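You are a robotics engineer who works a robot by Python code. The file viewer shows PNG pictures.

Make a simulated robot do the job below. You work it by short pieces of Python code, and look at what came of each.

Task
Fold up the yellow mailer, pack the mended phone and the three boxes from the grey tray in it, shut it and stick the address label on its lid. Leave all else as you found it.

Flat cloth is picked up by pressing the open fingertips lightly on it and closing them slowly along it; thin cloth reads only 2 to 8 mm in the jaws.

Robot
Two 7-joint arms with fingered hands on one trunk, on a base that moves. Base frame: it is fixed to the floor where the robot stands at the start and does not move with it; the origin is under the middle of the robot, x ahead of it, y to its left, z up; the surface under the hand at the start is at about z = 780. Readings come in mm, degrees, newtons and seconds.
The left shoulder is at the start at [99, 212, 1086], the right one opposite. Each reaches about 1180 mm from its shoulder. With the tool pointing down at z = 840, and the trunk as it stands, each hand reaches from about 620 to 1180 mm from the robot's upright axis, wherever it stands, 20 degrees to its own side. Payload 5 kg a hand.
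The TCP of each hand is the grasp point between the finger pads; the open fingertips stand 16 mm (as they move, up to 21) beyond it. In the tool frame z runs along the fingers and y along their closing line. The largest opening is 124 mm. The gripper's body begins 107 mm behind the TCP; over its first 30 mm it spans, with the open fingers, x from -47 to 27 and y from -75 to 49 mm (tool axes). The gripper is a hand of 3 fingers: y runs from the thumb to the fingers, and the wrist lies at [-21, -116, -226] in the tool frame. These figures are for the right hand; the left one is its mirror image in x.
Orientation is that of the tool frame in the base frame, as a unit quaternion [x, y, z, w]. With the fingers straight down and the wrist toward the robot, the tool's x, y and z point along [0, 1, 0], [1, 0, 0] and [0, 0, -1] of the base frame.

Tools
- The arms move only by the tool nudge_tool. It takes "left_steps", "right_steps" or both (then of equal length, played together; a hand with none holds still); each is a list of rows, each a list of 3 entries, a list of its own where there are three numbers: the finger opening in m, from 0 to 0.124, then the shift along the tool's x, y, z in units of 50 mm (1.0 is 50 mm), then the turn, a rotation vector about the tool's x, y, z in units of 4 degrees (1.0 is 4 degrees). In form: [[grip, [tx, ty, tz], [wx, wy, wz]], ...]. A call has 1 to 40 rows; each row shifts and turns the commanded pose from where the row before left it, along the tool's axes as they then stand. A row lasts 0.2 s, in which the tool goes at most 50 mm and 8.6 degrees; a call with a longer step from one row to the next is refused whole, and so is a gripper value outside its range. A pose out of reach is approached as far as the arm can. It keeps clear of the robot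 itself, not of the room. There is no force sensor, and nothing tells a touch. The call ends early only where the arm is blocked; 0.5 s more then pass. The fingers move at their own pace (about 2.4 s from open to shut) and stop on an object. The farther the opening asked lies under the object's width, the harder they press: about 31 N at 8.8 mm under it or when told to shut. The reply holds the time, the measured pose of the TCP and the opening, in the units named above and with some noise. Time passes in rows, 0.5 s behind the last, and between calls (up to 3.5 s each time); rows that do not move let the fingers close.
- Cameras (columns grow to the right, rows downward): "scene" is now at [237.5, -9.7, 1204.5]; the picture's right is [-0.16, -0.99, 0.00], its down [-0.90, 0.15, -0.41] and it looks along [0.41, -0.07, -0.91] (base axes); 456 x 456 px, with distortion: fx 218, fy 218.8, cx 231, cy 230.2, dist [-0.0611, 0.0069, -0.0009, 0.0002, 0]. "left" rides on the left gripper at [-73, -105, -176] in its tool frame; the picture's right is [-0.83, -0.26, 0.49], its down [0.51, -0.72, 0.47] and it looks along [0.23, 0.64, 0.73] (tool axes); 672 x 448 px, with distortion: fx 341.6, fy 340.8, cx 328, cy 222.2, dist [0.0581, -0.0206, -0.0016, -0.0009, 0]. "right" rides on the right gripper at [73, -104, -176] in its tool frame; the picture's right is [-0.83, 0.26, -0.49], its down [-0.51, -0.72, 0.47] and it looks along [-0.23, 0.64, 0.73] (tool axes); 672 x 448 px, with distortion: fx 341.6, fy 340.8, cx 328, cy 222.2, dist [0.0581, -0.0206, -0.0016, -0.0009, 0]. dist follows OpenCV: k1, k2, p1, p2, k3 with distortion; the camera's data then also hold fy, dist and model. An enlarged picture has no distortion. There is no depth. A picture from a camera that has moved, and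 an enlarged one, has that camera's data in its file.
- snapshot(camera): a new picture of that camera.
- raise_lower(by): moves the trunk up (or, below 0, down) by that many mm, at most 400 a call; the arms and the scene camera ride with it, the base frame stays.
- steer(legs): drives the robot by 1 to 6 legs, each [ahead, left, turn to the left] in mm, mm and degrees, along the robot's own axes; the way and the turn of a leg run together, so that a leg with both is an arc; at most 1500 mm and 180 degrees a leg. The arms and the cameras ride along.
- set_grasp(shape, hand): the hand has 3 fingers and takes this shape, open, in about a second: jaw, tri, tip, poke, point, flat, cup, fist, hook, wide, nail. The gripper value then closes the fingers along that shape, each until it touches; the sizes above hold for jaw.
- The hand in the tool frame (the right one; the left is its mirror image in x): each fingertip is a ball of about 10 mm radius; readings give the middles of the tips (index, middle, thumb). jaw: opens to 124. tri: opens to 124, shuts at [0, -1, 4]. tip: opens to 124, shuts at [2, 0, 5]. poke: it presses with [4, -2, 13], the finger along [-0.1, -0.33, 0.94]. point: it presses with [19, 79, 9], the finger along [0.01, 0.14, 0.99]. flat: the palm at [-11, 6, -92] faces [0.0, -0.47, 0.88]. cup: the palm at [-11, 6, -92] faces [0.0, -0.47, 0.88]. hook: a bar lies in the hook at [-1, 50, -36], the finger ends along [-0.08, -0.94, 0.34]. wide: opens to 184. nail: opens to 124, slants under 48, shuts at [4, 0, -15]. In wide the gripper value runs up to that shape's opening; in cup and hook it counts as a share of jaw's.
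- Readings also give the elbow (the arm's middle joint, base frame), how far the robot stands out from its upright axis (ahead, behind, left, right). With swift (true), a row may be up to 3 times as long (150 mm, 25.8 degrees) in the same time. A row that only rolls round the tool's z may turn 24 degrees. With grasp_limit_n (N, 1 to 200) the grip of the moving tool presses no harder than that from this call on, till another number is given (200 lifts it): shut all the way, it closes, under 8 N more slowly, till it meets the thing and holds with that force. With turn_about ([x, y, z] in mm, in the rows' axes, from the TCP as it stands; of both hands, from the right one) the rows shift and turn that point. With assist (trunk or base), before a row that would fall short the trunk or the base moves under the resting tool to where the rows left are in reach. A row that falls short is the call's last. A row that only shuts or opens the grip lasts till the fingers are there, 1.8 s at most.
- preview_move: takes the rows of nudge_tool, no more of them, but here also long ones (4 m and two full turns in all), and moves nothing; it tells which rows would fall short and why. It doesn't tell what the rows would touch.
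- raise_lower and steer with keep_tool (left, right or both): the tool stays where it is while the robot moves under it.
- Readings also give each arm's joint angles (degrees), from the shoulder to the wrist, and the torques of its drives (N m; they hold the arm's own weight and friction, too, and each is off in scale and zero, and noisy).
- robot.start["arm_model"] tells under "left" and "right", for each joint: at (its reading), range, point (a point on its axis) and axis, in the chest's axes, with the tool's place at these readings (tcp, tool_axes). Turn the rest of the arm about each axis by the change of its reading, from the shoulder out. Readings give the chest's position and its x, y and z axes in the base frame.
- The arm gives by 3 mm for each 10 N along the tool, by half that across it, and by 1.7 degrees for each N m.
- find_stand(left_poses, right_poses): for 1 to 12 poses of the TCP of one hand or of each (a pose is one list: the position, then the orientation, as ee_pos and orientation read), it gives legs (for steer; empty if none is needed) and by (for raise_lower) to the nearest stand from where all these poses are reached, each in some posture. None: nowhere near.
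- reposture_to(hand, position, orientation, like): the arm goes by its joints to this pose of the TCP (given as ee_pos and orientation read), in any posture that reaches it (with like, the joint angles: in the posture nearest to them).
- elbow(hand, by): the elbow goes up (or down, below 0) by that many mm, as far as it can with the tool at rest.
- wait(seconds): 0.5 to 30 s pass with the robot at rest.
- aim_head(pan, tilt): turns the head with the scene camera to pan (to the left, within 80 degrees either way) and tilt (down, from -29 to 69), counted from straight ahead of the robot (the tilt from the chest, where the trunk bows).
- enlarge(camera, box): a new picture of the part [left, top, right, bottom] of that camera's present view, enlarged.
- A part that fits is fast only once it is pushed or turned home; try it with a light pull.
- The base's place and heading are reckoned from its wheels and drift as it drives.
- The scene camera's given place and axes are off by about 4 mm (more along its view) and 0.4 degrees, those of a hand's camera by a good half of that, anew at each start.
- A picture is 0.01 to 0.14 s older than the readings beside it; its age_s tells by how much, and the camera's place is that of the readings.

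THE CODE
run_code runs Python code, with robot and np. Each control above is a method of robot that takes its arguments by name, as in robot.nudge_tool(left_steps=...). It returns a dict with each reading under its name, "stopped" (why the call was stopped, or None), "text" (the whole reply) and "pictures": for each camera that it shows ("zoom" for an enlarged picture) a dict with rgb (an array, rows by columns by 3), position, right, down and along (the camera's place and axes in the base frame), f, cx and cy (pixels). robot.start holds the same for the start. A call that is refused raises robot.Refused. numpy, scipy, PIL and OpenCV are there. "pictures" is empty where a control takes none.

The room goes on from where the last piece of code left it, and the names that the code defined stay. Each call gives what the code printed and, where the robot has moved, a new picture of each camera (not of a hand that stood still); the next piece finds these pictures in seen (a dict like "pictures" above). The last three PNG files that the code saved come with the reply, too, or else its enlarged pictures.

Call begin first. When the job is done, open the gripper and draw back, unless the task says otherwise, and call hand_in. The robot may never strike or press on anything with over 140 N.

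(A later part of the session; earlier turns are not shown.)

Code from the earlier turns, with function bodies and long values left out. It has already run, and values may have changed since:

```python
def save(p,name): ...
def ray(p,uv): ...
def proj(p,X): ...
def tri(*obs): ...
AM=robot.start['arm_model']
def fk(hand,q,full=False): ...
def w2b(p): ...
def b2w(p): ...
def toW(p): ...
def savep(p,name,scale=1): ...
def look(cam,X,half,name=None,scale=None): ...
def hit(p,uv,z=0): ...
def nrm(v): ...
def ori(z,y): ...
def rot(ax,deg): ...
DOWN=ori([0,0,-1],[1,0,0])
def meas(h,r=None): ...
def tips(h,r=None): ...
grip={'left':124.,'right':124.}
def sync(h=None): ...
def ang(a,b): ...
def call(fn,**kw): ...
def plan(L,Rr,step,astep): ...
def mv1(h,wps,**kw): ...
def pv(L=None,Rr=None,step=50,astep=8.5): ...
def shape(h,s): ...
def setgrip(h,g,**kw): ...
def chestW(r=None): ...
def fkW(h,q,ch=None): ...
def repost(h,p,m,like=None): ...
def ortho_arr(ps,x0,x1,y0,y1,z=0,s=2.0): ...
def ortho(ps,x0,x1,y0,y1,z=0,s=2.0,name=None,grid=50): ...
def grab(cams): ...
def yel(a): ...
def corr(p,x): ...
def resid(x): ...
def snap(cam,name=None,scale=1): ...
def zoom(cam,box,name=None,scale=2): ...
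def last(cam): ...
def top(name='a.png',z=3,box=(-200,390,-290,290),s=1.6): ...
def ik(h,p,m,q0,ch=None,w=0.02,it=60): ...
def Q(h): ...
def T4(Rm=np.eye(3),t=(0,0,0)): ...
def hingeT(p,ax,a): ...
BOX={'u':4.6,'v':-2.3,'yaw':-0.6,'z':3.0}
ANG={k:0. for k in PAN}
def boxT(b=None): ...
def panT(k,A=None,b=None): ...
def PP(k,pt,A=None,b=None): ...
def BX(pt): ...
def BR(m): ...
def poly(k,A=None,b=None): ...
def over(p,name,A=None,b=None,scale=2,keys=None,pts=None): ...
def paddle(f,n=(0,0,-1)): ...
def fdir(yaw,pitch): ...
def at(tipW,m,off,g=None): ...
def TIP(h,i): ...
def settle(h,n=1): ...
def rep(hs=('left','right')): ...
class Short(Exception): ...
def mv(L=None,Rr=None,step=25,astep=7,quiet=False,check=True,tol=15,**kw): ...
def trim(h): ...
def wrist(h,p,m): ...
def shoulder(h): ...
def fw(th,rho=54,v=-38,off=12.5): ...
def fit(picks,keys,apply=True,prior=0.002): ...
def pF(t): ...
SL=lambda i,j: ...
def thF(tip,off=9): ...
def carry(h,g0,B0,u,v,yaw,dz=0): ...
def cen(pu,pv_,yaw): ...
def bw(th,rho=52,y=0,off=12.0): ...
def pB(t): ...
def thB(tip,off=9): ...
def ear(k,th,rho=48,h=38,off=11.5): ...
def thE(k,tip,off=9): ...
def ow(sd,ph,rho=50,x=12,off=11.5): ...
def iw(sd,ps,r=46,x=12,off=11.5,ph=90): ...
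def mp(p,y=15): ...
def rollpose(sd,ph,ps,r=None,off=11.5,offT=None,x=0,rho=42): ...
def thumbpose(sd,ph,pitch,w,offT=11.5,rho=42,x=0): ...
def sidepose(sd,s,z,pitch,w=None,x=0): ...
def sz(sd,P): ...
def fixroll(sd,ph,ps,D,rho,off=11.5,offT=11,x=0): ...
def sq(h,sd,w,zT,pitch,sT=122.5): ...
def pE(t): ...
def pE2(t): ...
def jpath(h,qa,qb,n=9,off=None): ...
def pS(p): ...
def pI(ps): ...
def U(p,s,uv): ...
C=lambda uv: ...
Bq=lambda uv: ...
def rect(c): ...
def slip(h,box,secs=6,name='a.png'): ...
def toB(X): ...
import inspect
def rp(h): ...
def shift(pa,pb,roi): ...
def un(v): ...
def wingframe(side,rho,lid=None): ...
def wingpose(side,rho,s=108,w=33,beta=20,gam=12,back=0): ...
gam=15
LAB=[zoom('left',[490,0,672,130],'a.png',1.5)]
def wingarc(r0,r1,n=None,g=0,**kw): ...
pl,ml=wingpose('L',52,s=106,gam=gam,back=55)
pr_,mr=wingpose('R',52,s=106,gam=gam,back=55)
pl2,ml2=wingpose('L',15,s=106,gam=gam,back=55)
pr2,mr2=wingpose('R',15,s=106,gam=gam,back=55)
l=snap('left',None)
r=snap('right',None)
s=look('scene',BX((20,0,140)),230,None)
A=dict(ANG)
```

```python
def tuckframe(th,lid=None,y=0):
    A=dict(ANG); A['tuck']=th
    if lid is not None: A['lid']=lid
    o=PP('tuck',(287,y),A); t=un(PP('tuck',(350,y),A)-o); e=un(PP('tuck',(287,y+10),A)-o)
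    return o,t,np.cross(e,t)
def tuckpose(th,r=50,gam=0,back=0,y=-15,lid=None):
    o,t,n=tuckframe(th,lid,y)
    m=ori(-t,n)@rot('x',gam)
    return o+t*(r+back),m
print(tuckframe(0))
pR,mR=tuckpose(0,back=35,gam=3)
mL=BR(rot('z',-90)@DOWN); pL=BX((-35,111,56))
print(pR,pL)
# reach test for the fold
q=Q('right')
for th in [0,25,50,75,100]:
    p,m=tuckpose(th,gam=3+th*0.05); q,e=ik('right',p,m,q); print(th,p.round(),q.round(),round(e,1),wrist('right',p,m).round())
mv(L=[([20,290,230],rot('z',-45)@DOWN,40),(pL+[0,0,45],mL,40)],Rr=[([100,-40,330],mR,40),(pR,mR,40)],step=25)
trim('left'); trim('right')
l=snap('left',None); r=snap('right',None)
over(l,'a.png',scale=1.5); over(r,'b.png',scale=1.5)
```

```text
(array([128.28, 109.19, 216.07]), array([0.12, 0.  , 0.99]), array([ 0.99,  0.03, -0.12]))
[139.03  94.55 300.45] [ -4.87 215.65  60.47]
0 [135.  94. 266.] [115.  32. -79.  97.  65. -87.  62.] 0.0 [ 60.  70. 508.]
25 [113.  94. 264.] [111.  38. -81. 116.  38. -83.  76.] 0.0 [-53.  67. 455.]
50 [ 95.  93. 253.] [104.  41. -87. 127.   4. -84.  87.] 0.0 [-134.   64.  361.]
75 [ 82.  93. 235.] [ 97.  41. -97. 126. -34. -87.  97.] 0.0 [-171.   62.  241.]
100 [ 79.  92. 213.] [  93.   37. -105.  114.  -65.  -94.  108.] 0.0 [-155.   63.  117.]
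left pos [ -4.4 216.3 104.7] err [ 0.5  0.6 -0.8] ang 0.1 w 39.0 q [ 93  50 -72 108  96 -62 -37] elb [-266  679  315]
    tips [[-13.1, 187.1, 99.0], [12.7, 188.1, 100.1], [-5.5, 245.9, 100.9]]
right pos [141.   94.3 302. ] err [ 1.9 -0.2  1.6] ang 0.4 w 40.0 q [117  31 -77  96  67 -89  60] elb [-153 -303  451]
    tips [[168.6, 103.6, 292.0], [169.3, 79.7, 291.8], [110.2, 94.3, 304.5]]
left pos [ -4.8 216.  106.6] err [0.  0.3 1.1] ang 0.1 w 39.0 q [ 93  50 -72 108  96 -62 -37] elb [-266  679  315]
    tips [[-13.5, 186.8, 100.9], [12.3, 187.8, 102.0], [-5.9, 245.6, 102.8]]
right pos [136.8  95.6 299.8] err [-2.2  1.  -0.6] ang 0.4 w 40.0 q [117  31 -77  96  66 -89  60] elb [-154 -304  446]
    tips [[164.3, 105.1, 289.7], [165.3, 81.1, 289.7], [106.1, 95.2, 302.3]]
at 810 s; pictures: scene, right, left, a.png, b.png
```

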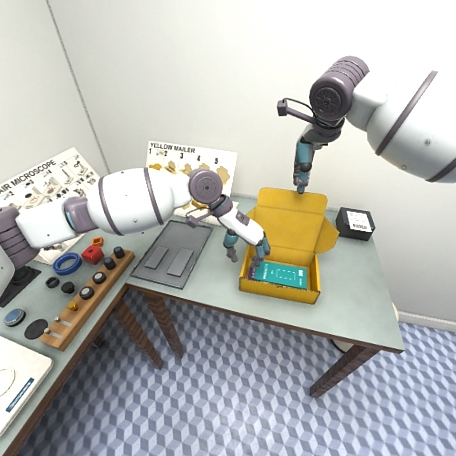

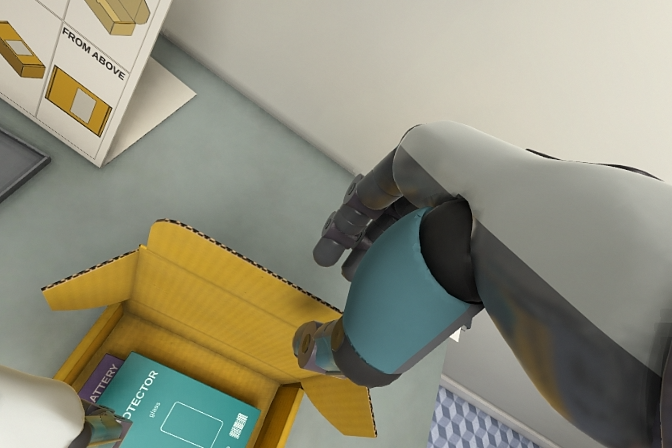

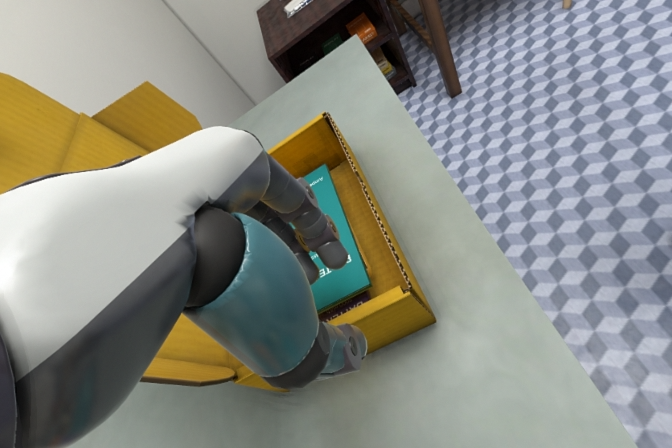

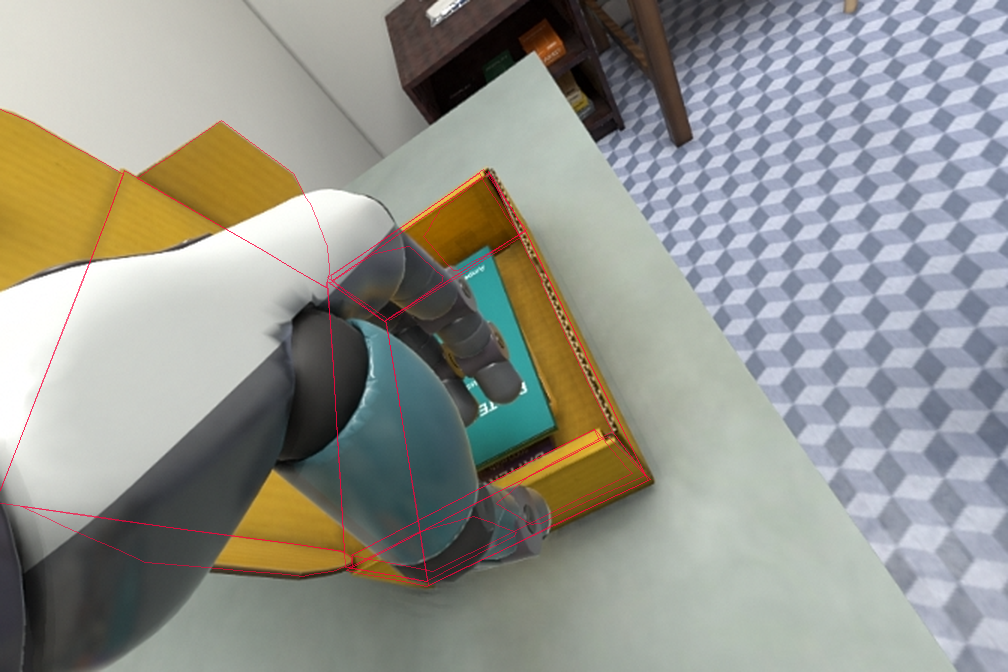

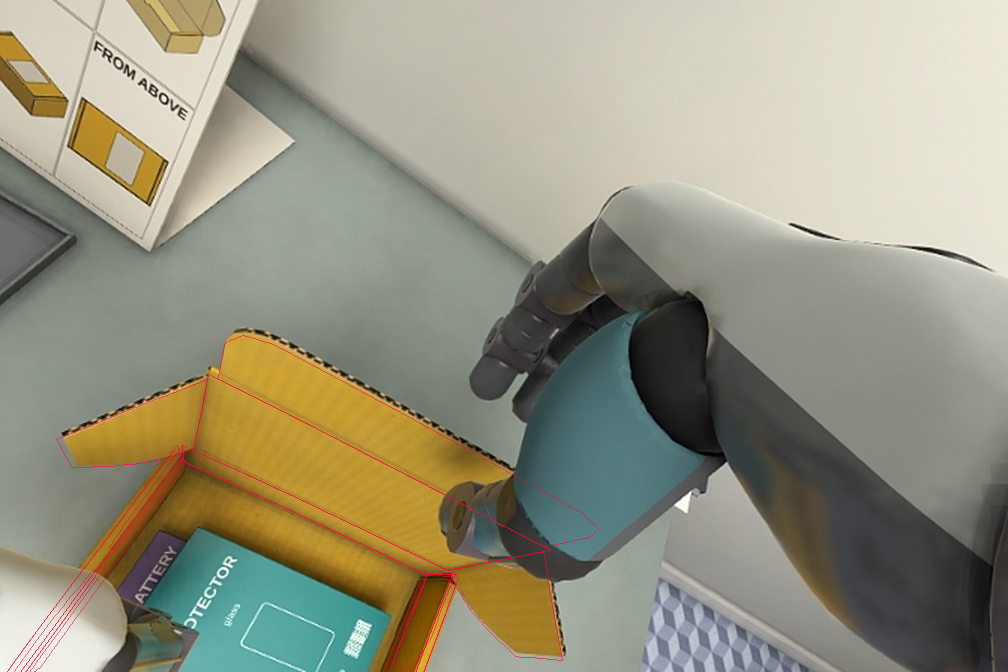

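```python
ty=-30
pR,mR=tuckpose(0,gam=3,y=ty); pR=pR+mR[:,1]*1.5
mv(L=[(pL,mL,30)],Rr=[(pR,mR,30)],step=12)
mv(L=[(None,None,0)],Rr=[(None,None,0)]); call('wait',seconds=0.6)
mv(L=[(pL+[0,0,-2.5],mL,0)],quiet=True); rep()
def tuckarc(t0,t1,**kw):
    n=int(abs(t1-t0)/4)+1
    W_=[]
    for th in np.linspace(t0,t1,n+1)[1:]:
        p,m=tuckpose(th,gam=3+th*0.05,y=ty); W_.append((p+m[:,1]*1.5,m,0))
    return mv(Rr=W_,**kw)
tuckarc(0,50)
l=snap('left',None); r=snap('right',None); s=look('scene',BX((20,0,140)),230,None)
A=dict(ANG); A['tuck']=50
over(l,'a.png',A,scale=1.5); over(r,'b.png',A,scale=1.5); over(s,'c.png',A)
```

```text
left pos [ -5.4 215.3  61.6] err [-0.5 -0.3  1.1] ang 0.2 w 28.4 q [ 90  49 -73 106  94 -60 -39] elb [-273  671  294]
    tips [[-15.0, 190.5, 57.1], [10.2, 191.4, 56.6], [-5.6, 242.0, 57.7]]
right pos [134.9  80.2 264.4] err [-1.9  0.7 -1. ] ang 0.2 w 29.1 q [114  33 -78  98  64 -87  61] elb [-159 -319  426]
    tips [[159.3, 89.5, 255.4], [159.0, 64.9, 255.2], [108.7, 79.6, 264.5]]
left pos [ -5.  215.5  61.6] err [-0.2 -0.2  1.1] ang 0.1 w 1.6 q [ 90  49 -73 106  94 -60 -39] elb [-273  671  294]
    tips [[-15.3, 205.3, 56.9], [11.5, 205.7, 56.6], [-5.4, 230.2, 58.5]]
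right pos [135.6  80.2 265.3] err [-1.3  0.7 -0.1] ang 0.1 w 0.1 q [114  33 -78  98  64 -87  61] elb [-159 -320  429]
    tips [[138.4, 89.7, 258.2], [142.3, 64.9, 260.4], [124.9, 80.2, 263.5]]
left pos [ -5.2 215.2  61.4] err [-0.4 -0.5  3.4] ang 0.4 w 1.5 q [ 90  49 -73 106  94 -60 -39] elb [-271  672  296]
    tips [[-15.1, 206.2, 57.0], [11.4, 205.4, 56.4], [-5.6, 229.8, 58.3]]
right pos [136.   80.2 265.1] err [-0.8  0.7 -0.3] ang 0.1 w 0.1 q [114  33 -78  98  64 -87  61] elb [-159 -320  429]
    tips [[140.8, 87.2, 259.0], [142.7, 64.9, 260.2], [125.3, 80.2, 263.3]]
right pos [ 91.9  78.7 261.6] err [-4.4  0.6  8.1] ang 0.7 w 0.1 q [105  43 -88 128   4 -83  87] elb [-214 -386  368]
    tips [[101.9, 86.9, 261.9], [103.5, 64.6, 263.5], [87.6, 78.4, 255.1]]
at 818 s; pictures: scene, right, left, a.png, b.png, c.png
```

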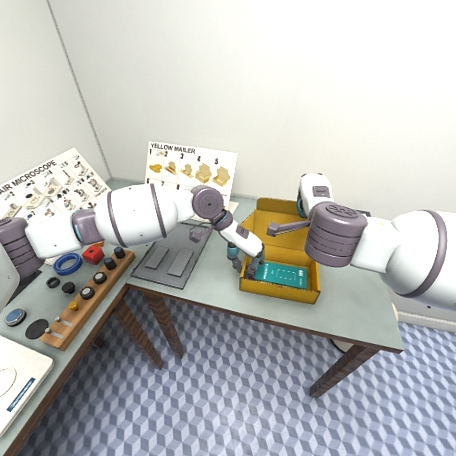

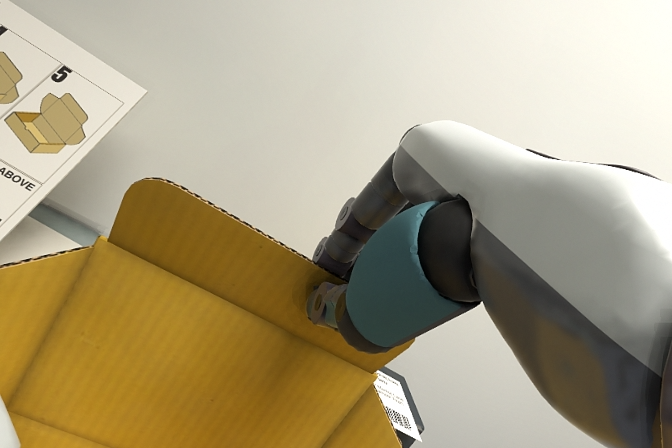

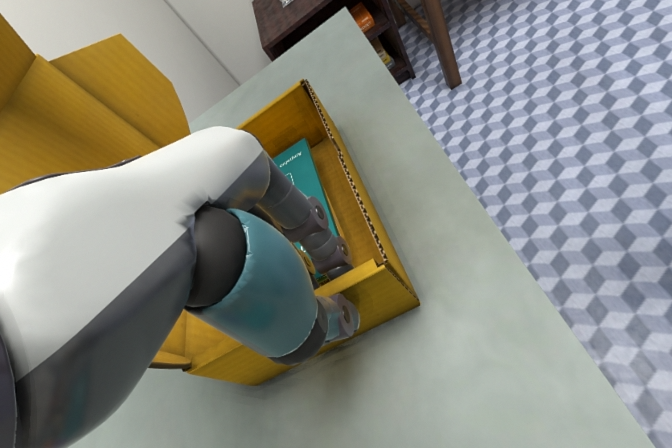

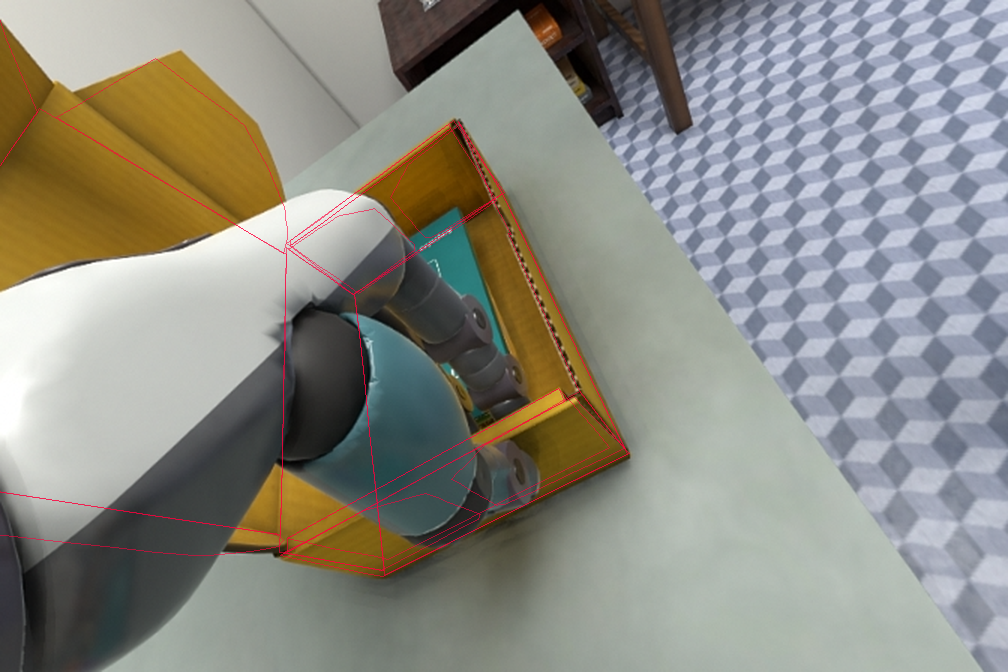

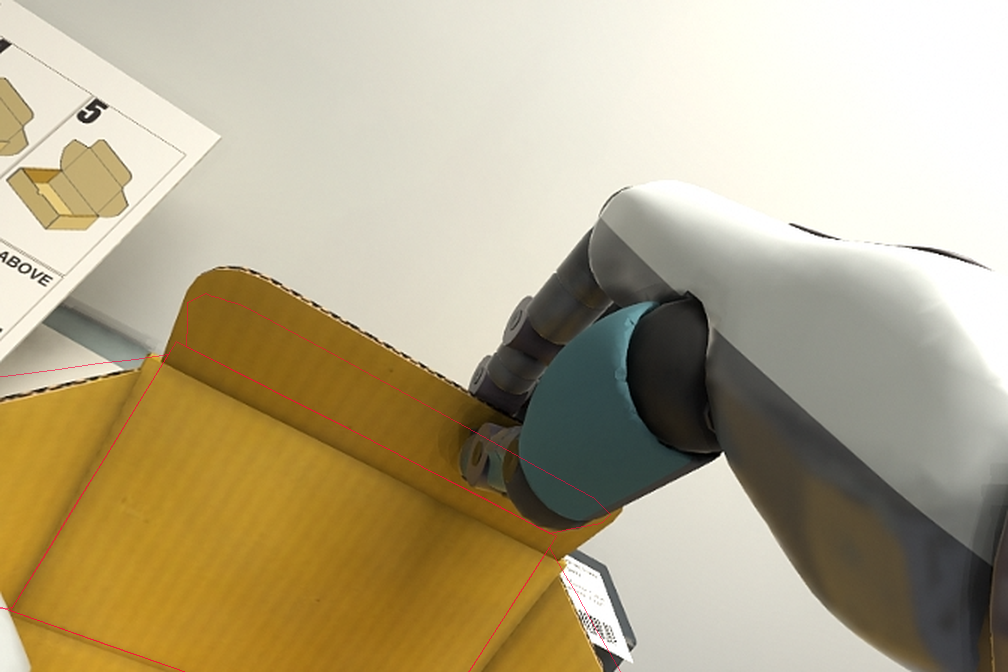

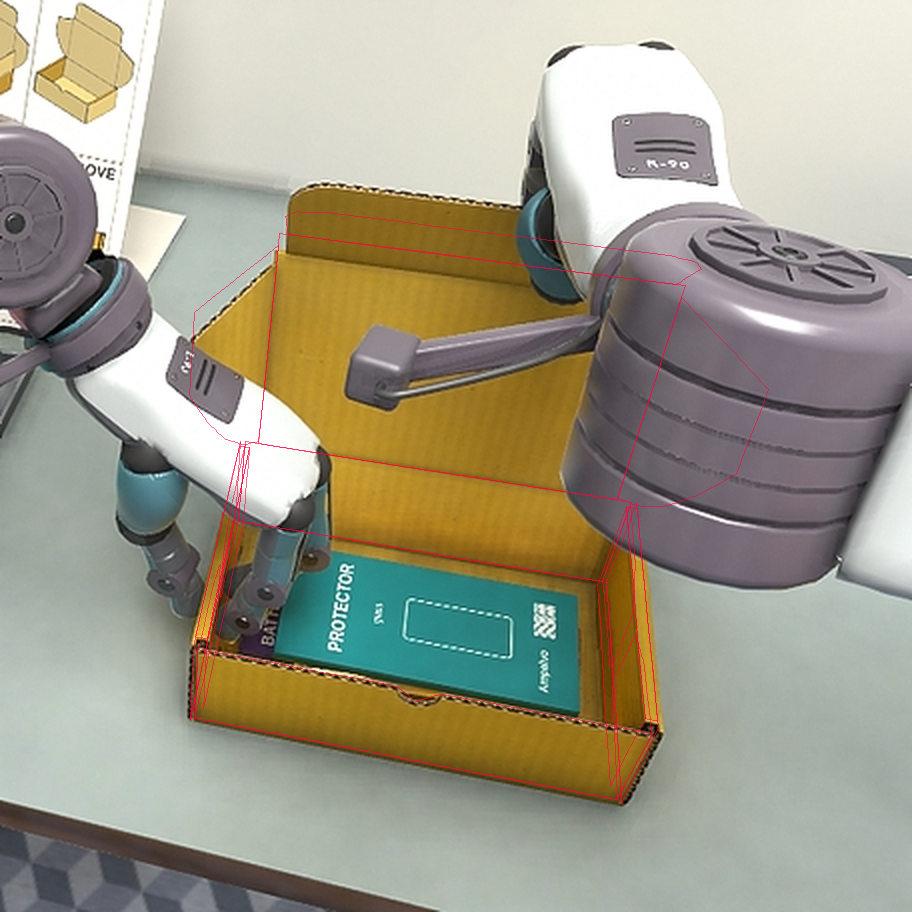

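```python
def fitA(picks,keys,A0):
    sv=dict(ANG); ANG.update(A0)
    fit(picks,keys); out={k:ANG[k] for k in keys if k in ANG}; ANG.update(sv); return out
print(fitA([(s,2,'lid',(287,104.5),(277,252)),(s,2,'tuck',(350.5,80),(315,184)),(r,1.5,'lid',(287,104.5),(147,357)),(r,1.5,'lid',(287,-104.5),(563,561)),(r,1.5,'tuck',(350.5,80),(230,266))],['lid','tuck'],{'tuck':30}))
tuckarc(50,65); tuckarc(65,80)
l=snap('left',None); r=snap('right',None); s=look('scene',BX((20,0,140)),230,None)
A=dict(ANG); A['tuck']=75
over(l,'a.png',A,scale=1.5); over(r,'b.png',A,scale=1.5); over(s,'c.png',A)
```

```text
{'lid': 3.8, 'tuck': 22.4} res [-1.2  1.6  5.7  5.   1.8 -0.8  2.2  1.2  9.8  4.3]
{'lid': 3.8494820164530186, 'tuck': 22.397003270973148}
right pos [ 84.7  77.8 250.1] err [-3.1  0.1  6.4] ang 0.7 w 0.1 q [100  43 -92 129 -19 -84  93] elb [-224 -390  332]
    tips [[95.1, 85.4, 254.2], [95.0, 63.8, 254.7], [81.7, 77.1, 242.4]]
right pos [ 79.3  78.4 235.9] err [-2.8  0.9  3.9] ang 0.4 w 0.1 q [ 94  42 -97 125 -42 -86  99] elb [-235 -383  298]
    tips [[88.4, 85.9, 242.4], [88.2, 64.3, 242.7], [78.1, 79.0, 227.5]]
at 821 s; pictures: scene, right, a.png, b.png, c.png
```

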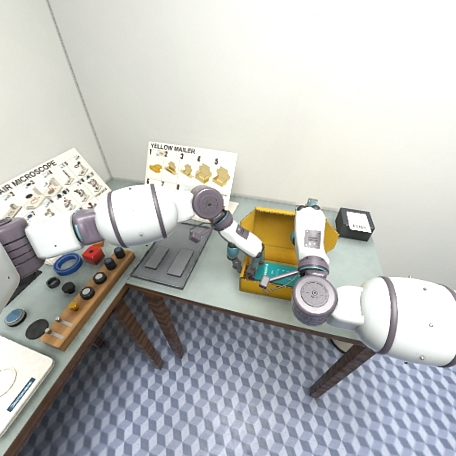

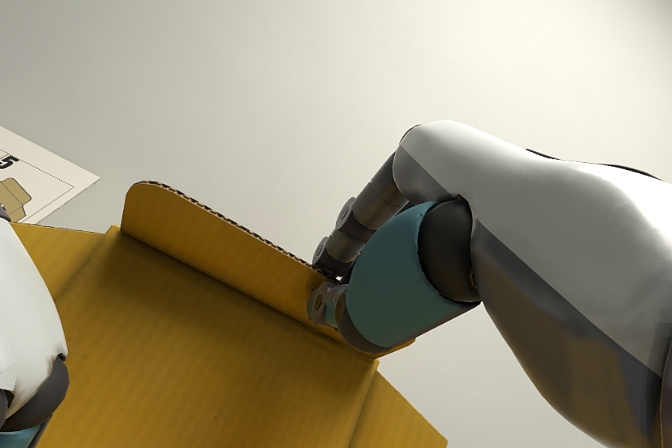

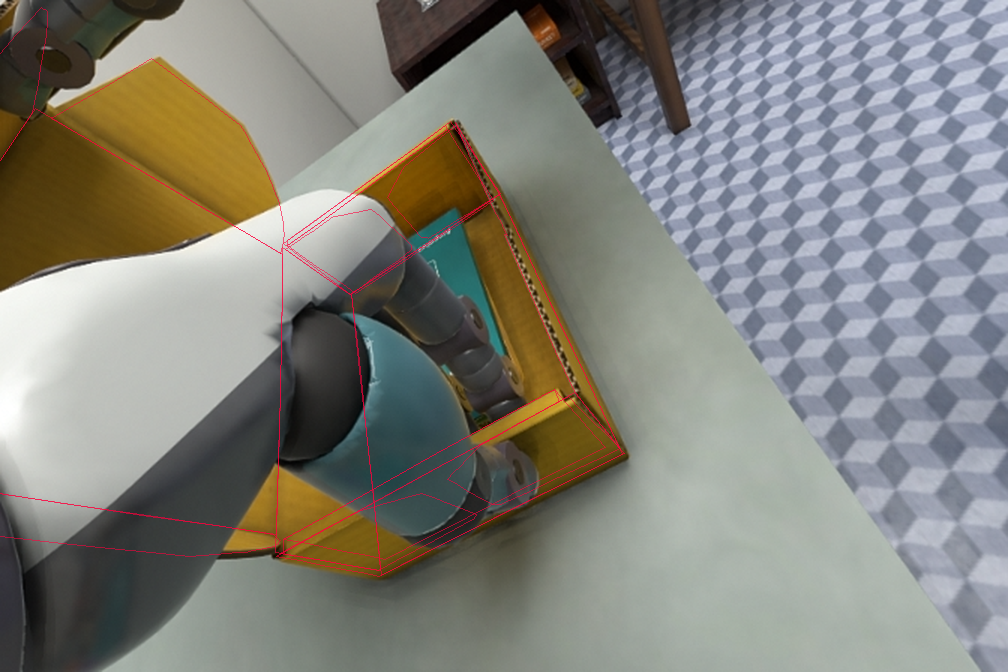

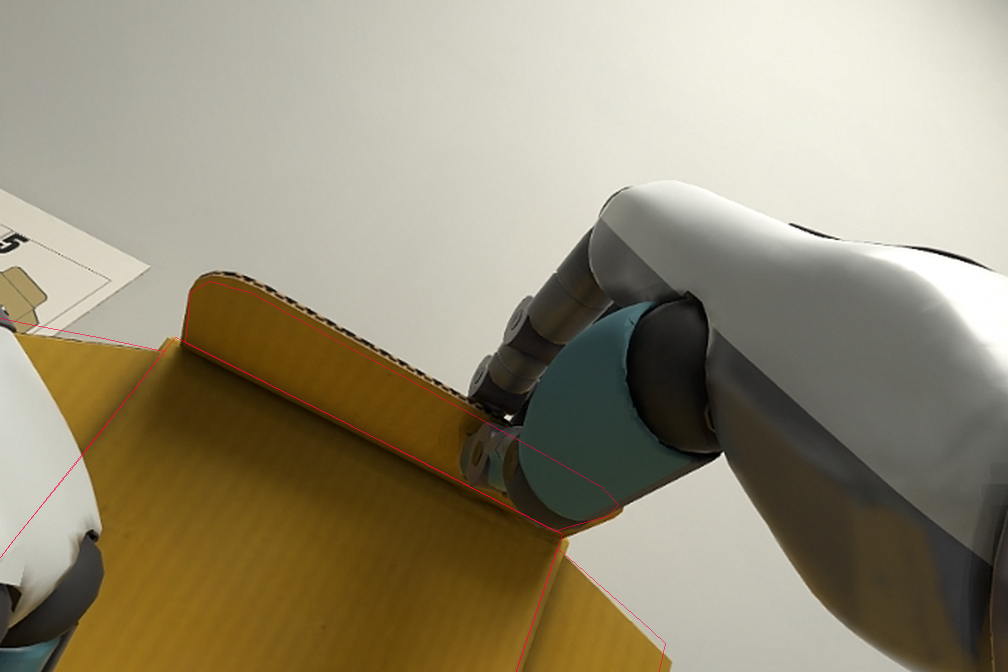

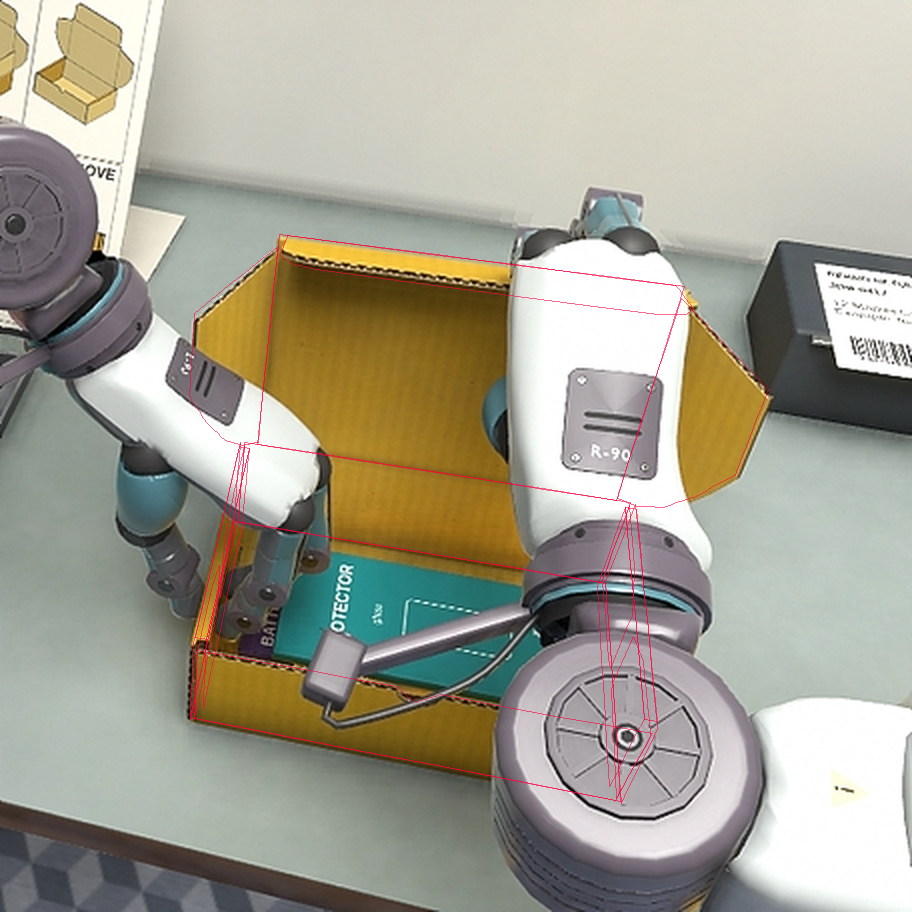

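```python
tuckarc(80,104)
l=snap('left',None); r=snap('right',None); s=look('scene',BX((20,0,140)),230,None)
A=dict(ANG); A['tuck']=97
over(l,'a.png',A,scale=1.5); over(r,'b.png',A,scale=1.5); over(s,'c.png',A)
```

```text
right pos [ 76.6  79.  214.7] err [-3.1  1.5  3.3] ang 0.4 w 0.1 q [  89   38 -103  113  -71  -92  110] elb [-233 -357  254]
    tips [[82.5, 86.4, 224.3], [82.2, 64.8, 224.2], [78.8, 79.7, 206.5]]
at 822 s; pictures: scene, right, a.png, b.png, c.png
```

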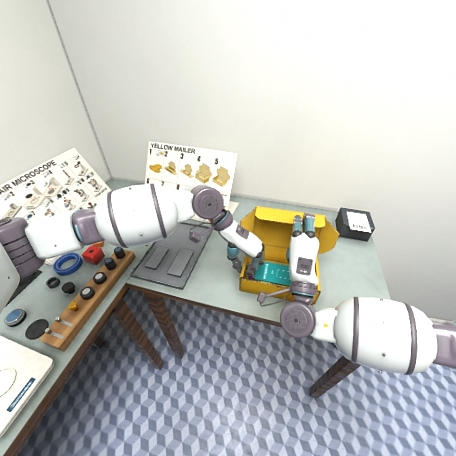

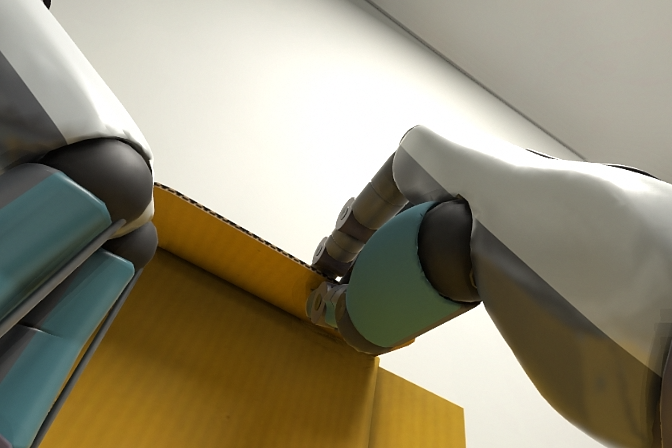

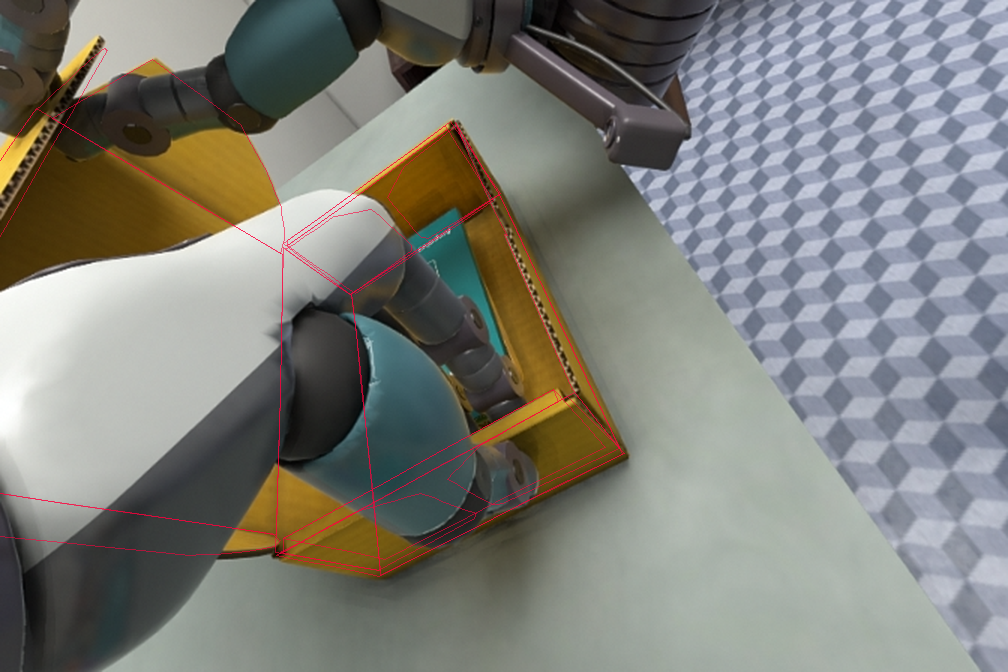

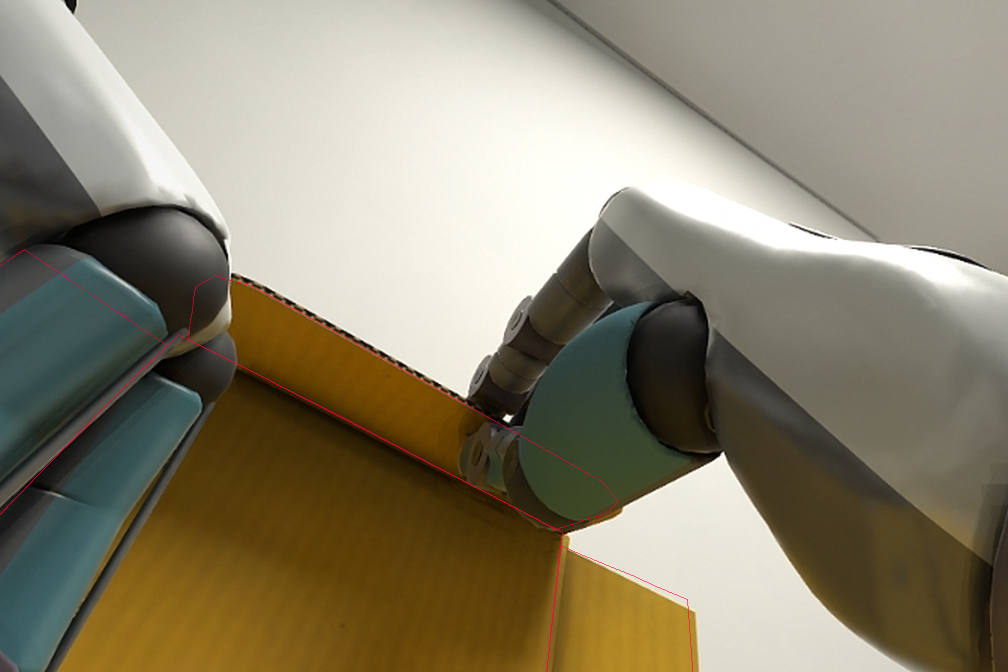

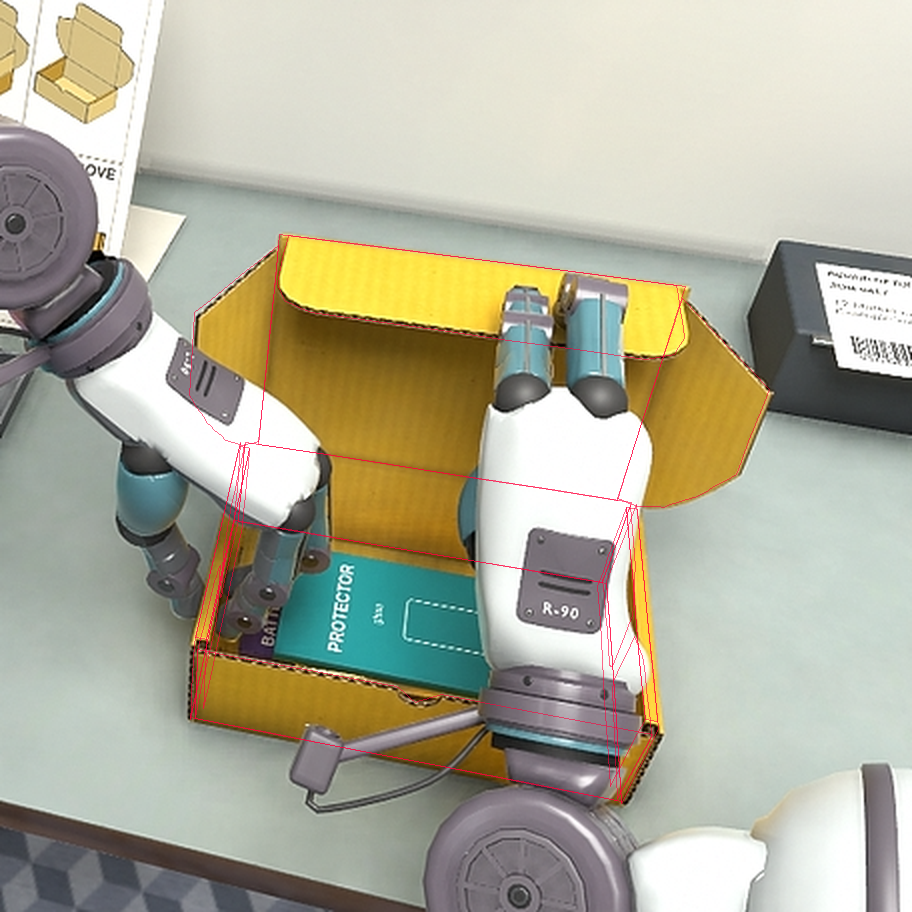

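```python
tuckarc(104,64)
mv(L=[(pL,mL,30)],Rr=[(None,None,34)]); call('wait',seconds=1.0)
p,m=tuckpose(64,gam=6.2,y=ty,back=45)
mv(L=[(pL+[0,0,60],mL,30)],Rr=[(p,m,34)],step=12)
mv(L=[([-10,300,190],rot('z',-60)@DOWN,30)],Rr=[([0,-130,280],rot('z',30)@DOWN@rot('x',-25),34)],step=25)
l=snap('left',None); r=snap('right',None); s=look('scene',BX((20,0,140)),230,None)
A=dict(ANG); A['tuck']=62
over(l,'a.png',A,scale=1.5); over(r,'b.png',A,scale=1.5); over(s,'c.png',A)
```

```text
right pos [ 87.7  78.  245.7] err [-0.7  0.2  1.3] ang 0.1 w 0.1 q [ 99  43 -91 128 -18 -83  92] elb [-225 -391  328]
    tips [[97.1, 86.9, 248.6], [98.0, 62.1, 249.3], [85.2, 77.8, 237.6]]
left pos [ -6.  216.   62.4] err [-1.2  0.4  1.9] ang 0.2 w 4.9 q [ 89  49 -73 106  94 -60 -39] elb [-270  670  295]
    tips [[-15.7, 204.8, 55.9], [9.2, 205.2, 57.1], [-6.5, 233.8, 58.4]]
right pos [ 87.3  78.1 245.4] err [-1.   0.3  1. ] ang 0.2 w 0.7 q [ 99  43 -91 128 -18 -83  92] elb [-225 -391  328]
    tips [[98.3, 85.5, 250.4], [98.6, 61.7, 251.2], [82.5, 78.6, 235.5]]
left pos [ -6.3 214.7 121.9] err [-1.5 -1.   1.4] ang 0.2 w 30.8 q [ 94  50 -72 108  96 -63 -36] elb [-266  676  320]
    tips [[-13.9, 190.1, 117.0], [10.8, 189.9, 116.3], [-7.0, 240.3, 118.9]]
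right pos [ 48.2  77.1 269. ] err [-1.4  0.7  1.3] ang 0.2 w 31.7 q [100  44 -91 134 -16 -88  90] elb [-230 -397  336]
    tips [[69.1, 85.3, 285.6], [70.1, 62.1, 287.3], [33.4, 76.6, 244.2]]
left pos [-11.4 300.  189.4] err [-1.4  0.  -0.6] ang 0.3 w 30.8 q [ 96  62 -68 118  87 -60  -8] elb [-340  747  368]
    tips [[-6.7, 274.7, 184.5], [15.3, 286.0, 183.8], [-23.8, 322.4, 186.3]]
right pos [  -2.2 -129.6  280.1] err [-2.2  0.4  0.1] ang 0.4 w 31.7 q [118  82 -93 131  56 -32  37] elb [-480 -556  454]
    tips [[16.8, -110.1, 285.8], [29.3, -129.7, 287.1], [-23.2, -141.7, 264.3]]
at 831 s; pictures: scene, right, left, a.png, b.png, c.png
```

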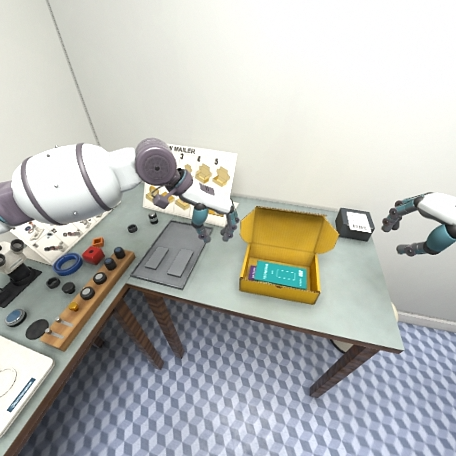

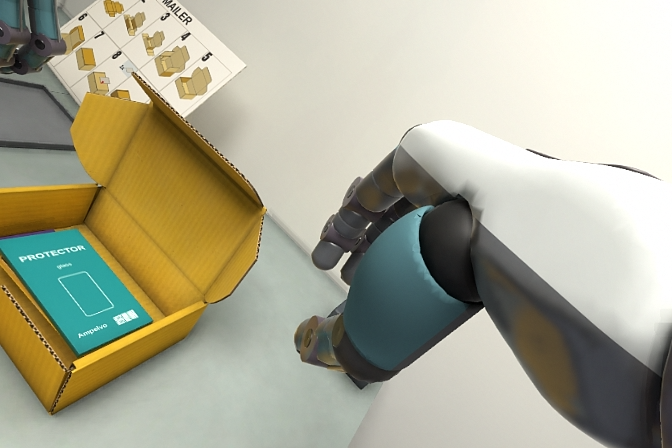

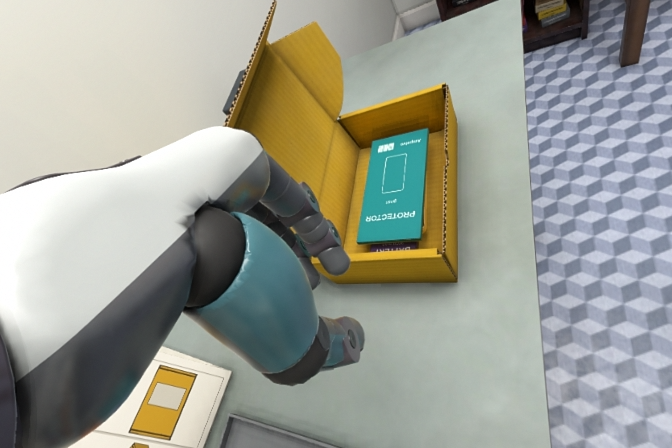

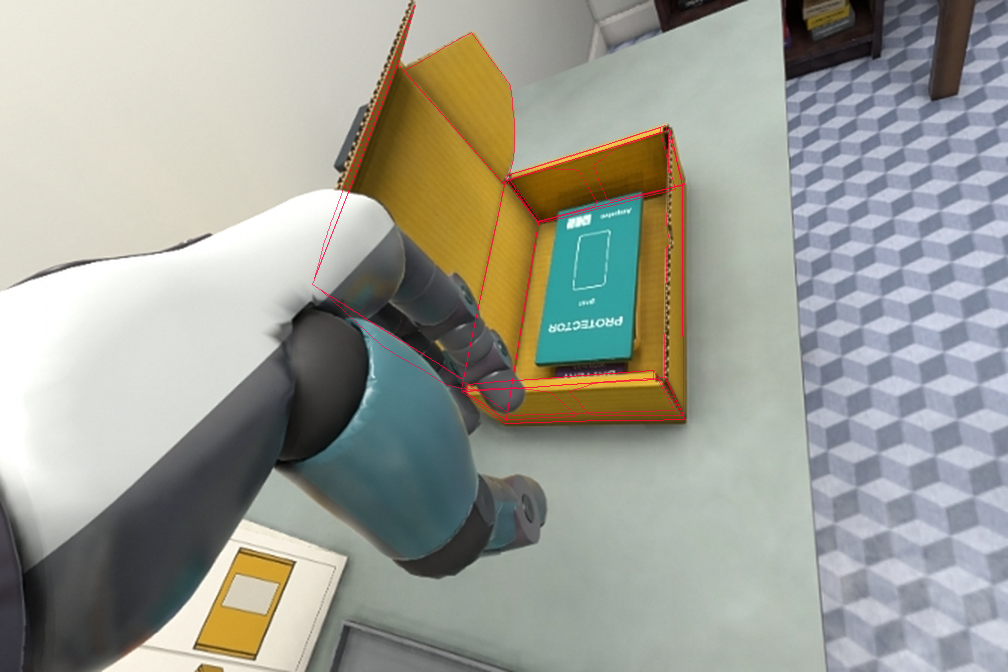

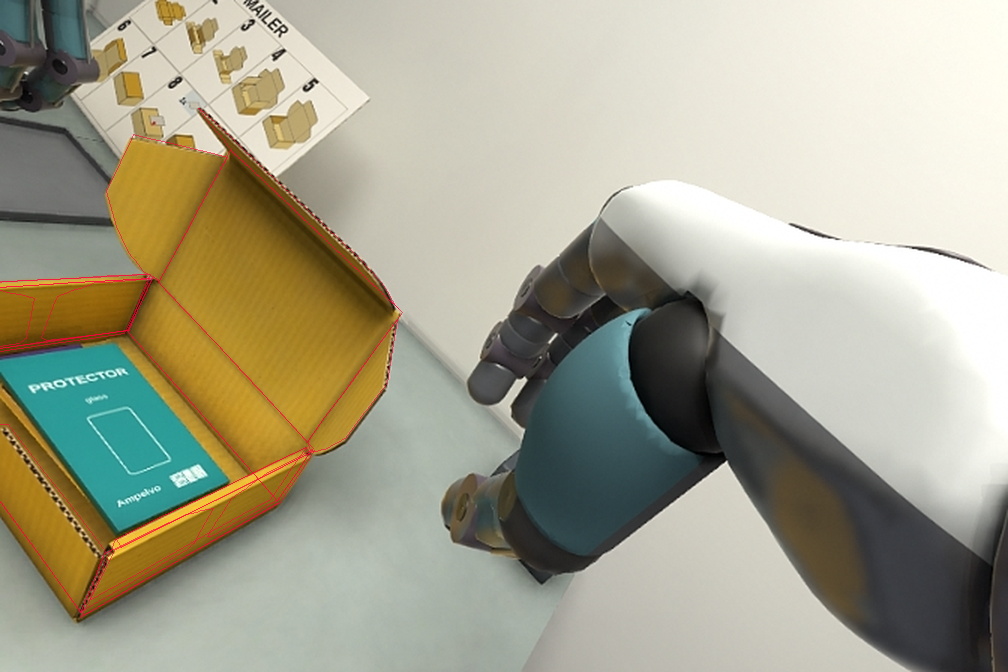

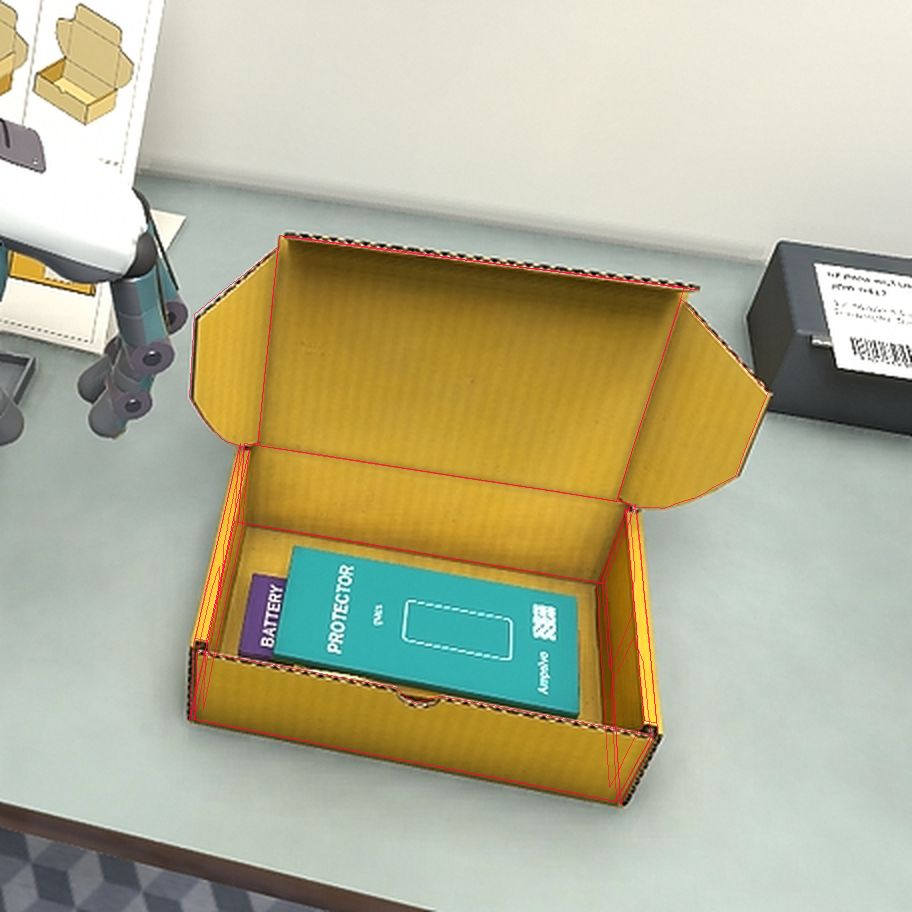

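```python
ANG['tuck']=62
mv(L=[([20,350,200],rot('z',-60)@DOWN,30)],quiet=True)
shape('left','poke'); shape('right','poke')
print(grip)
call('wait',seconds=0.5)
for h in ['left','right']:
    p,m=meas(h); print(h,((tips(h)-p)@m).round(1))
s=snap('scene','a.png',2)
```

```text
left poke 0.0 [[-3.7, 2.8, 5.3], [13.2, -3.4, -50.2], [-17.3, -1.4, -44.9]]
right poke 0.2 [[4.3, 4.4, 5.3], [-12.7, -3.5, -54.8], [13.2, -2.2, -46.8]]
{'left': 124.0, 'right': 124.0}
left [[ -4.3   1.6   3.2]
 [ 12.9  -3.9 -57. ]
 [ -9.9  -5.  -48.4]]
right [[  3.7   1.    3.4]
 [-12.9  -3.2 -57.3]
 [  9.6  -4.6 -50.2]]
at 836 s; pictures: scene, right, left, a.png
```

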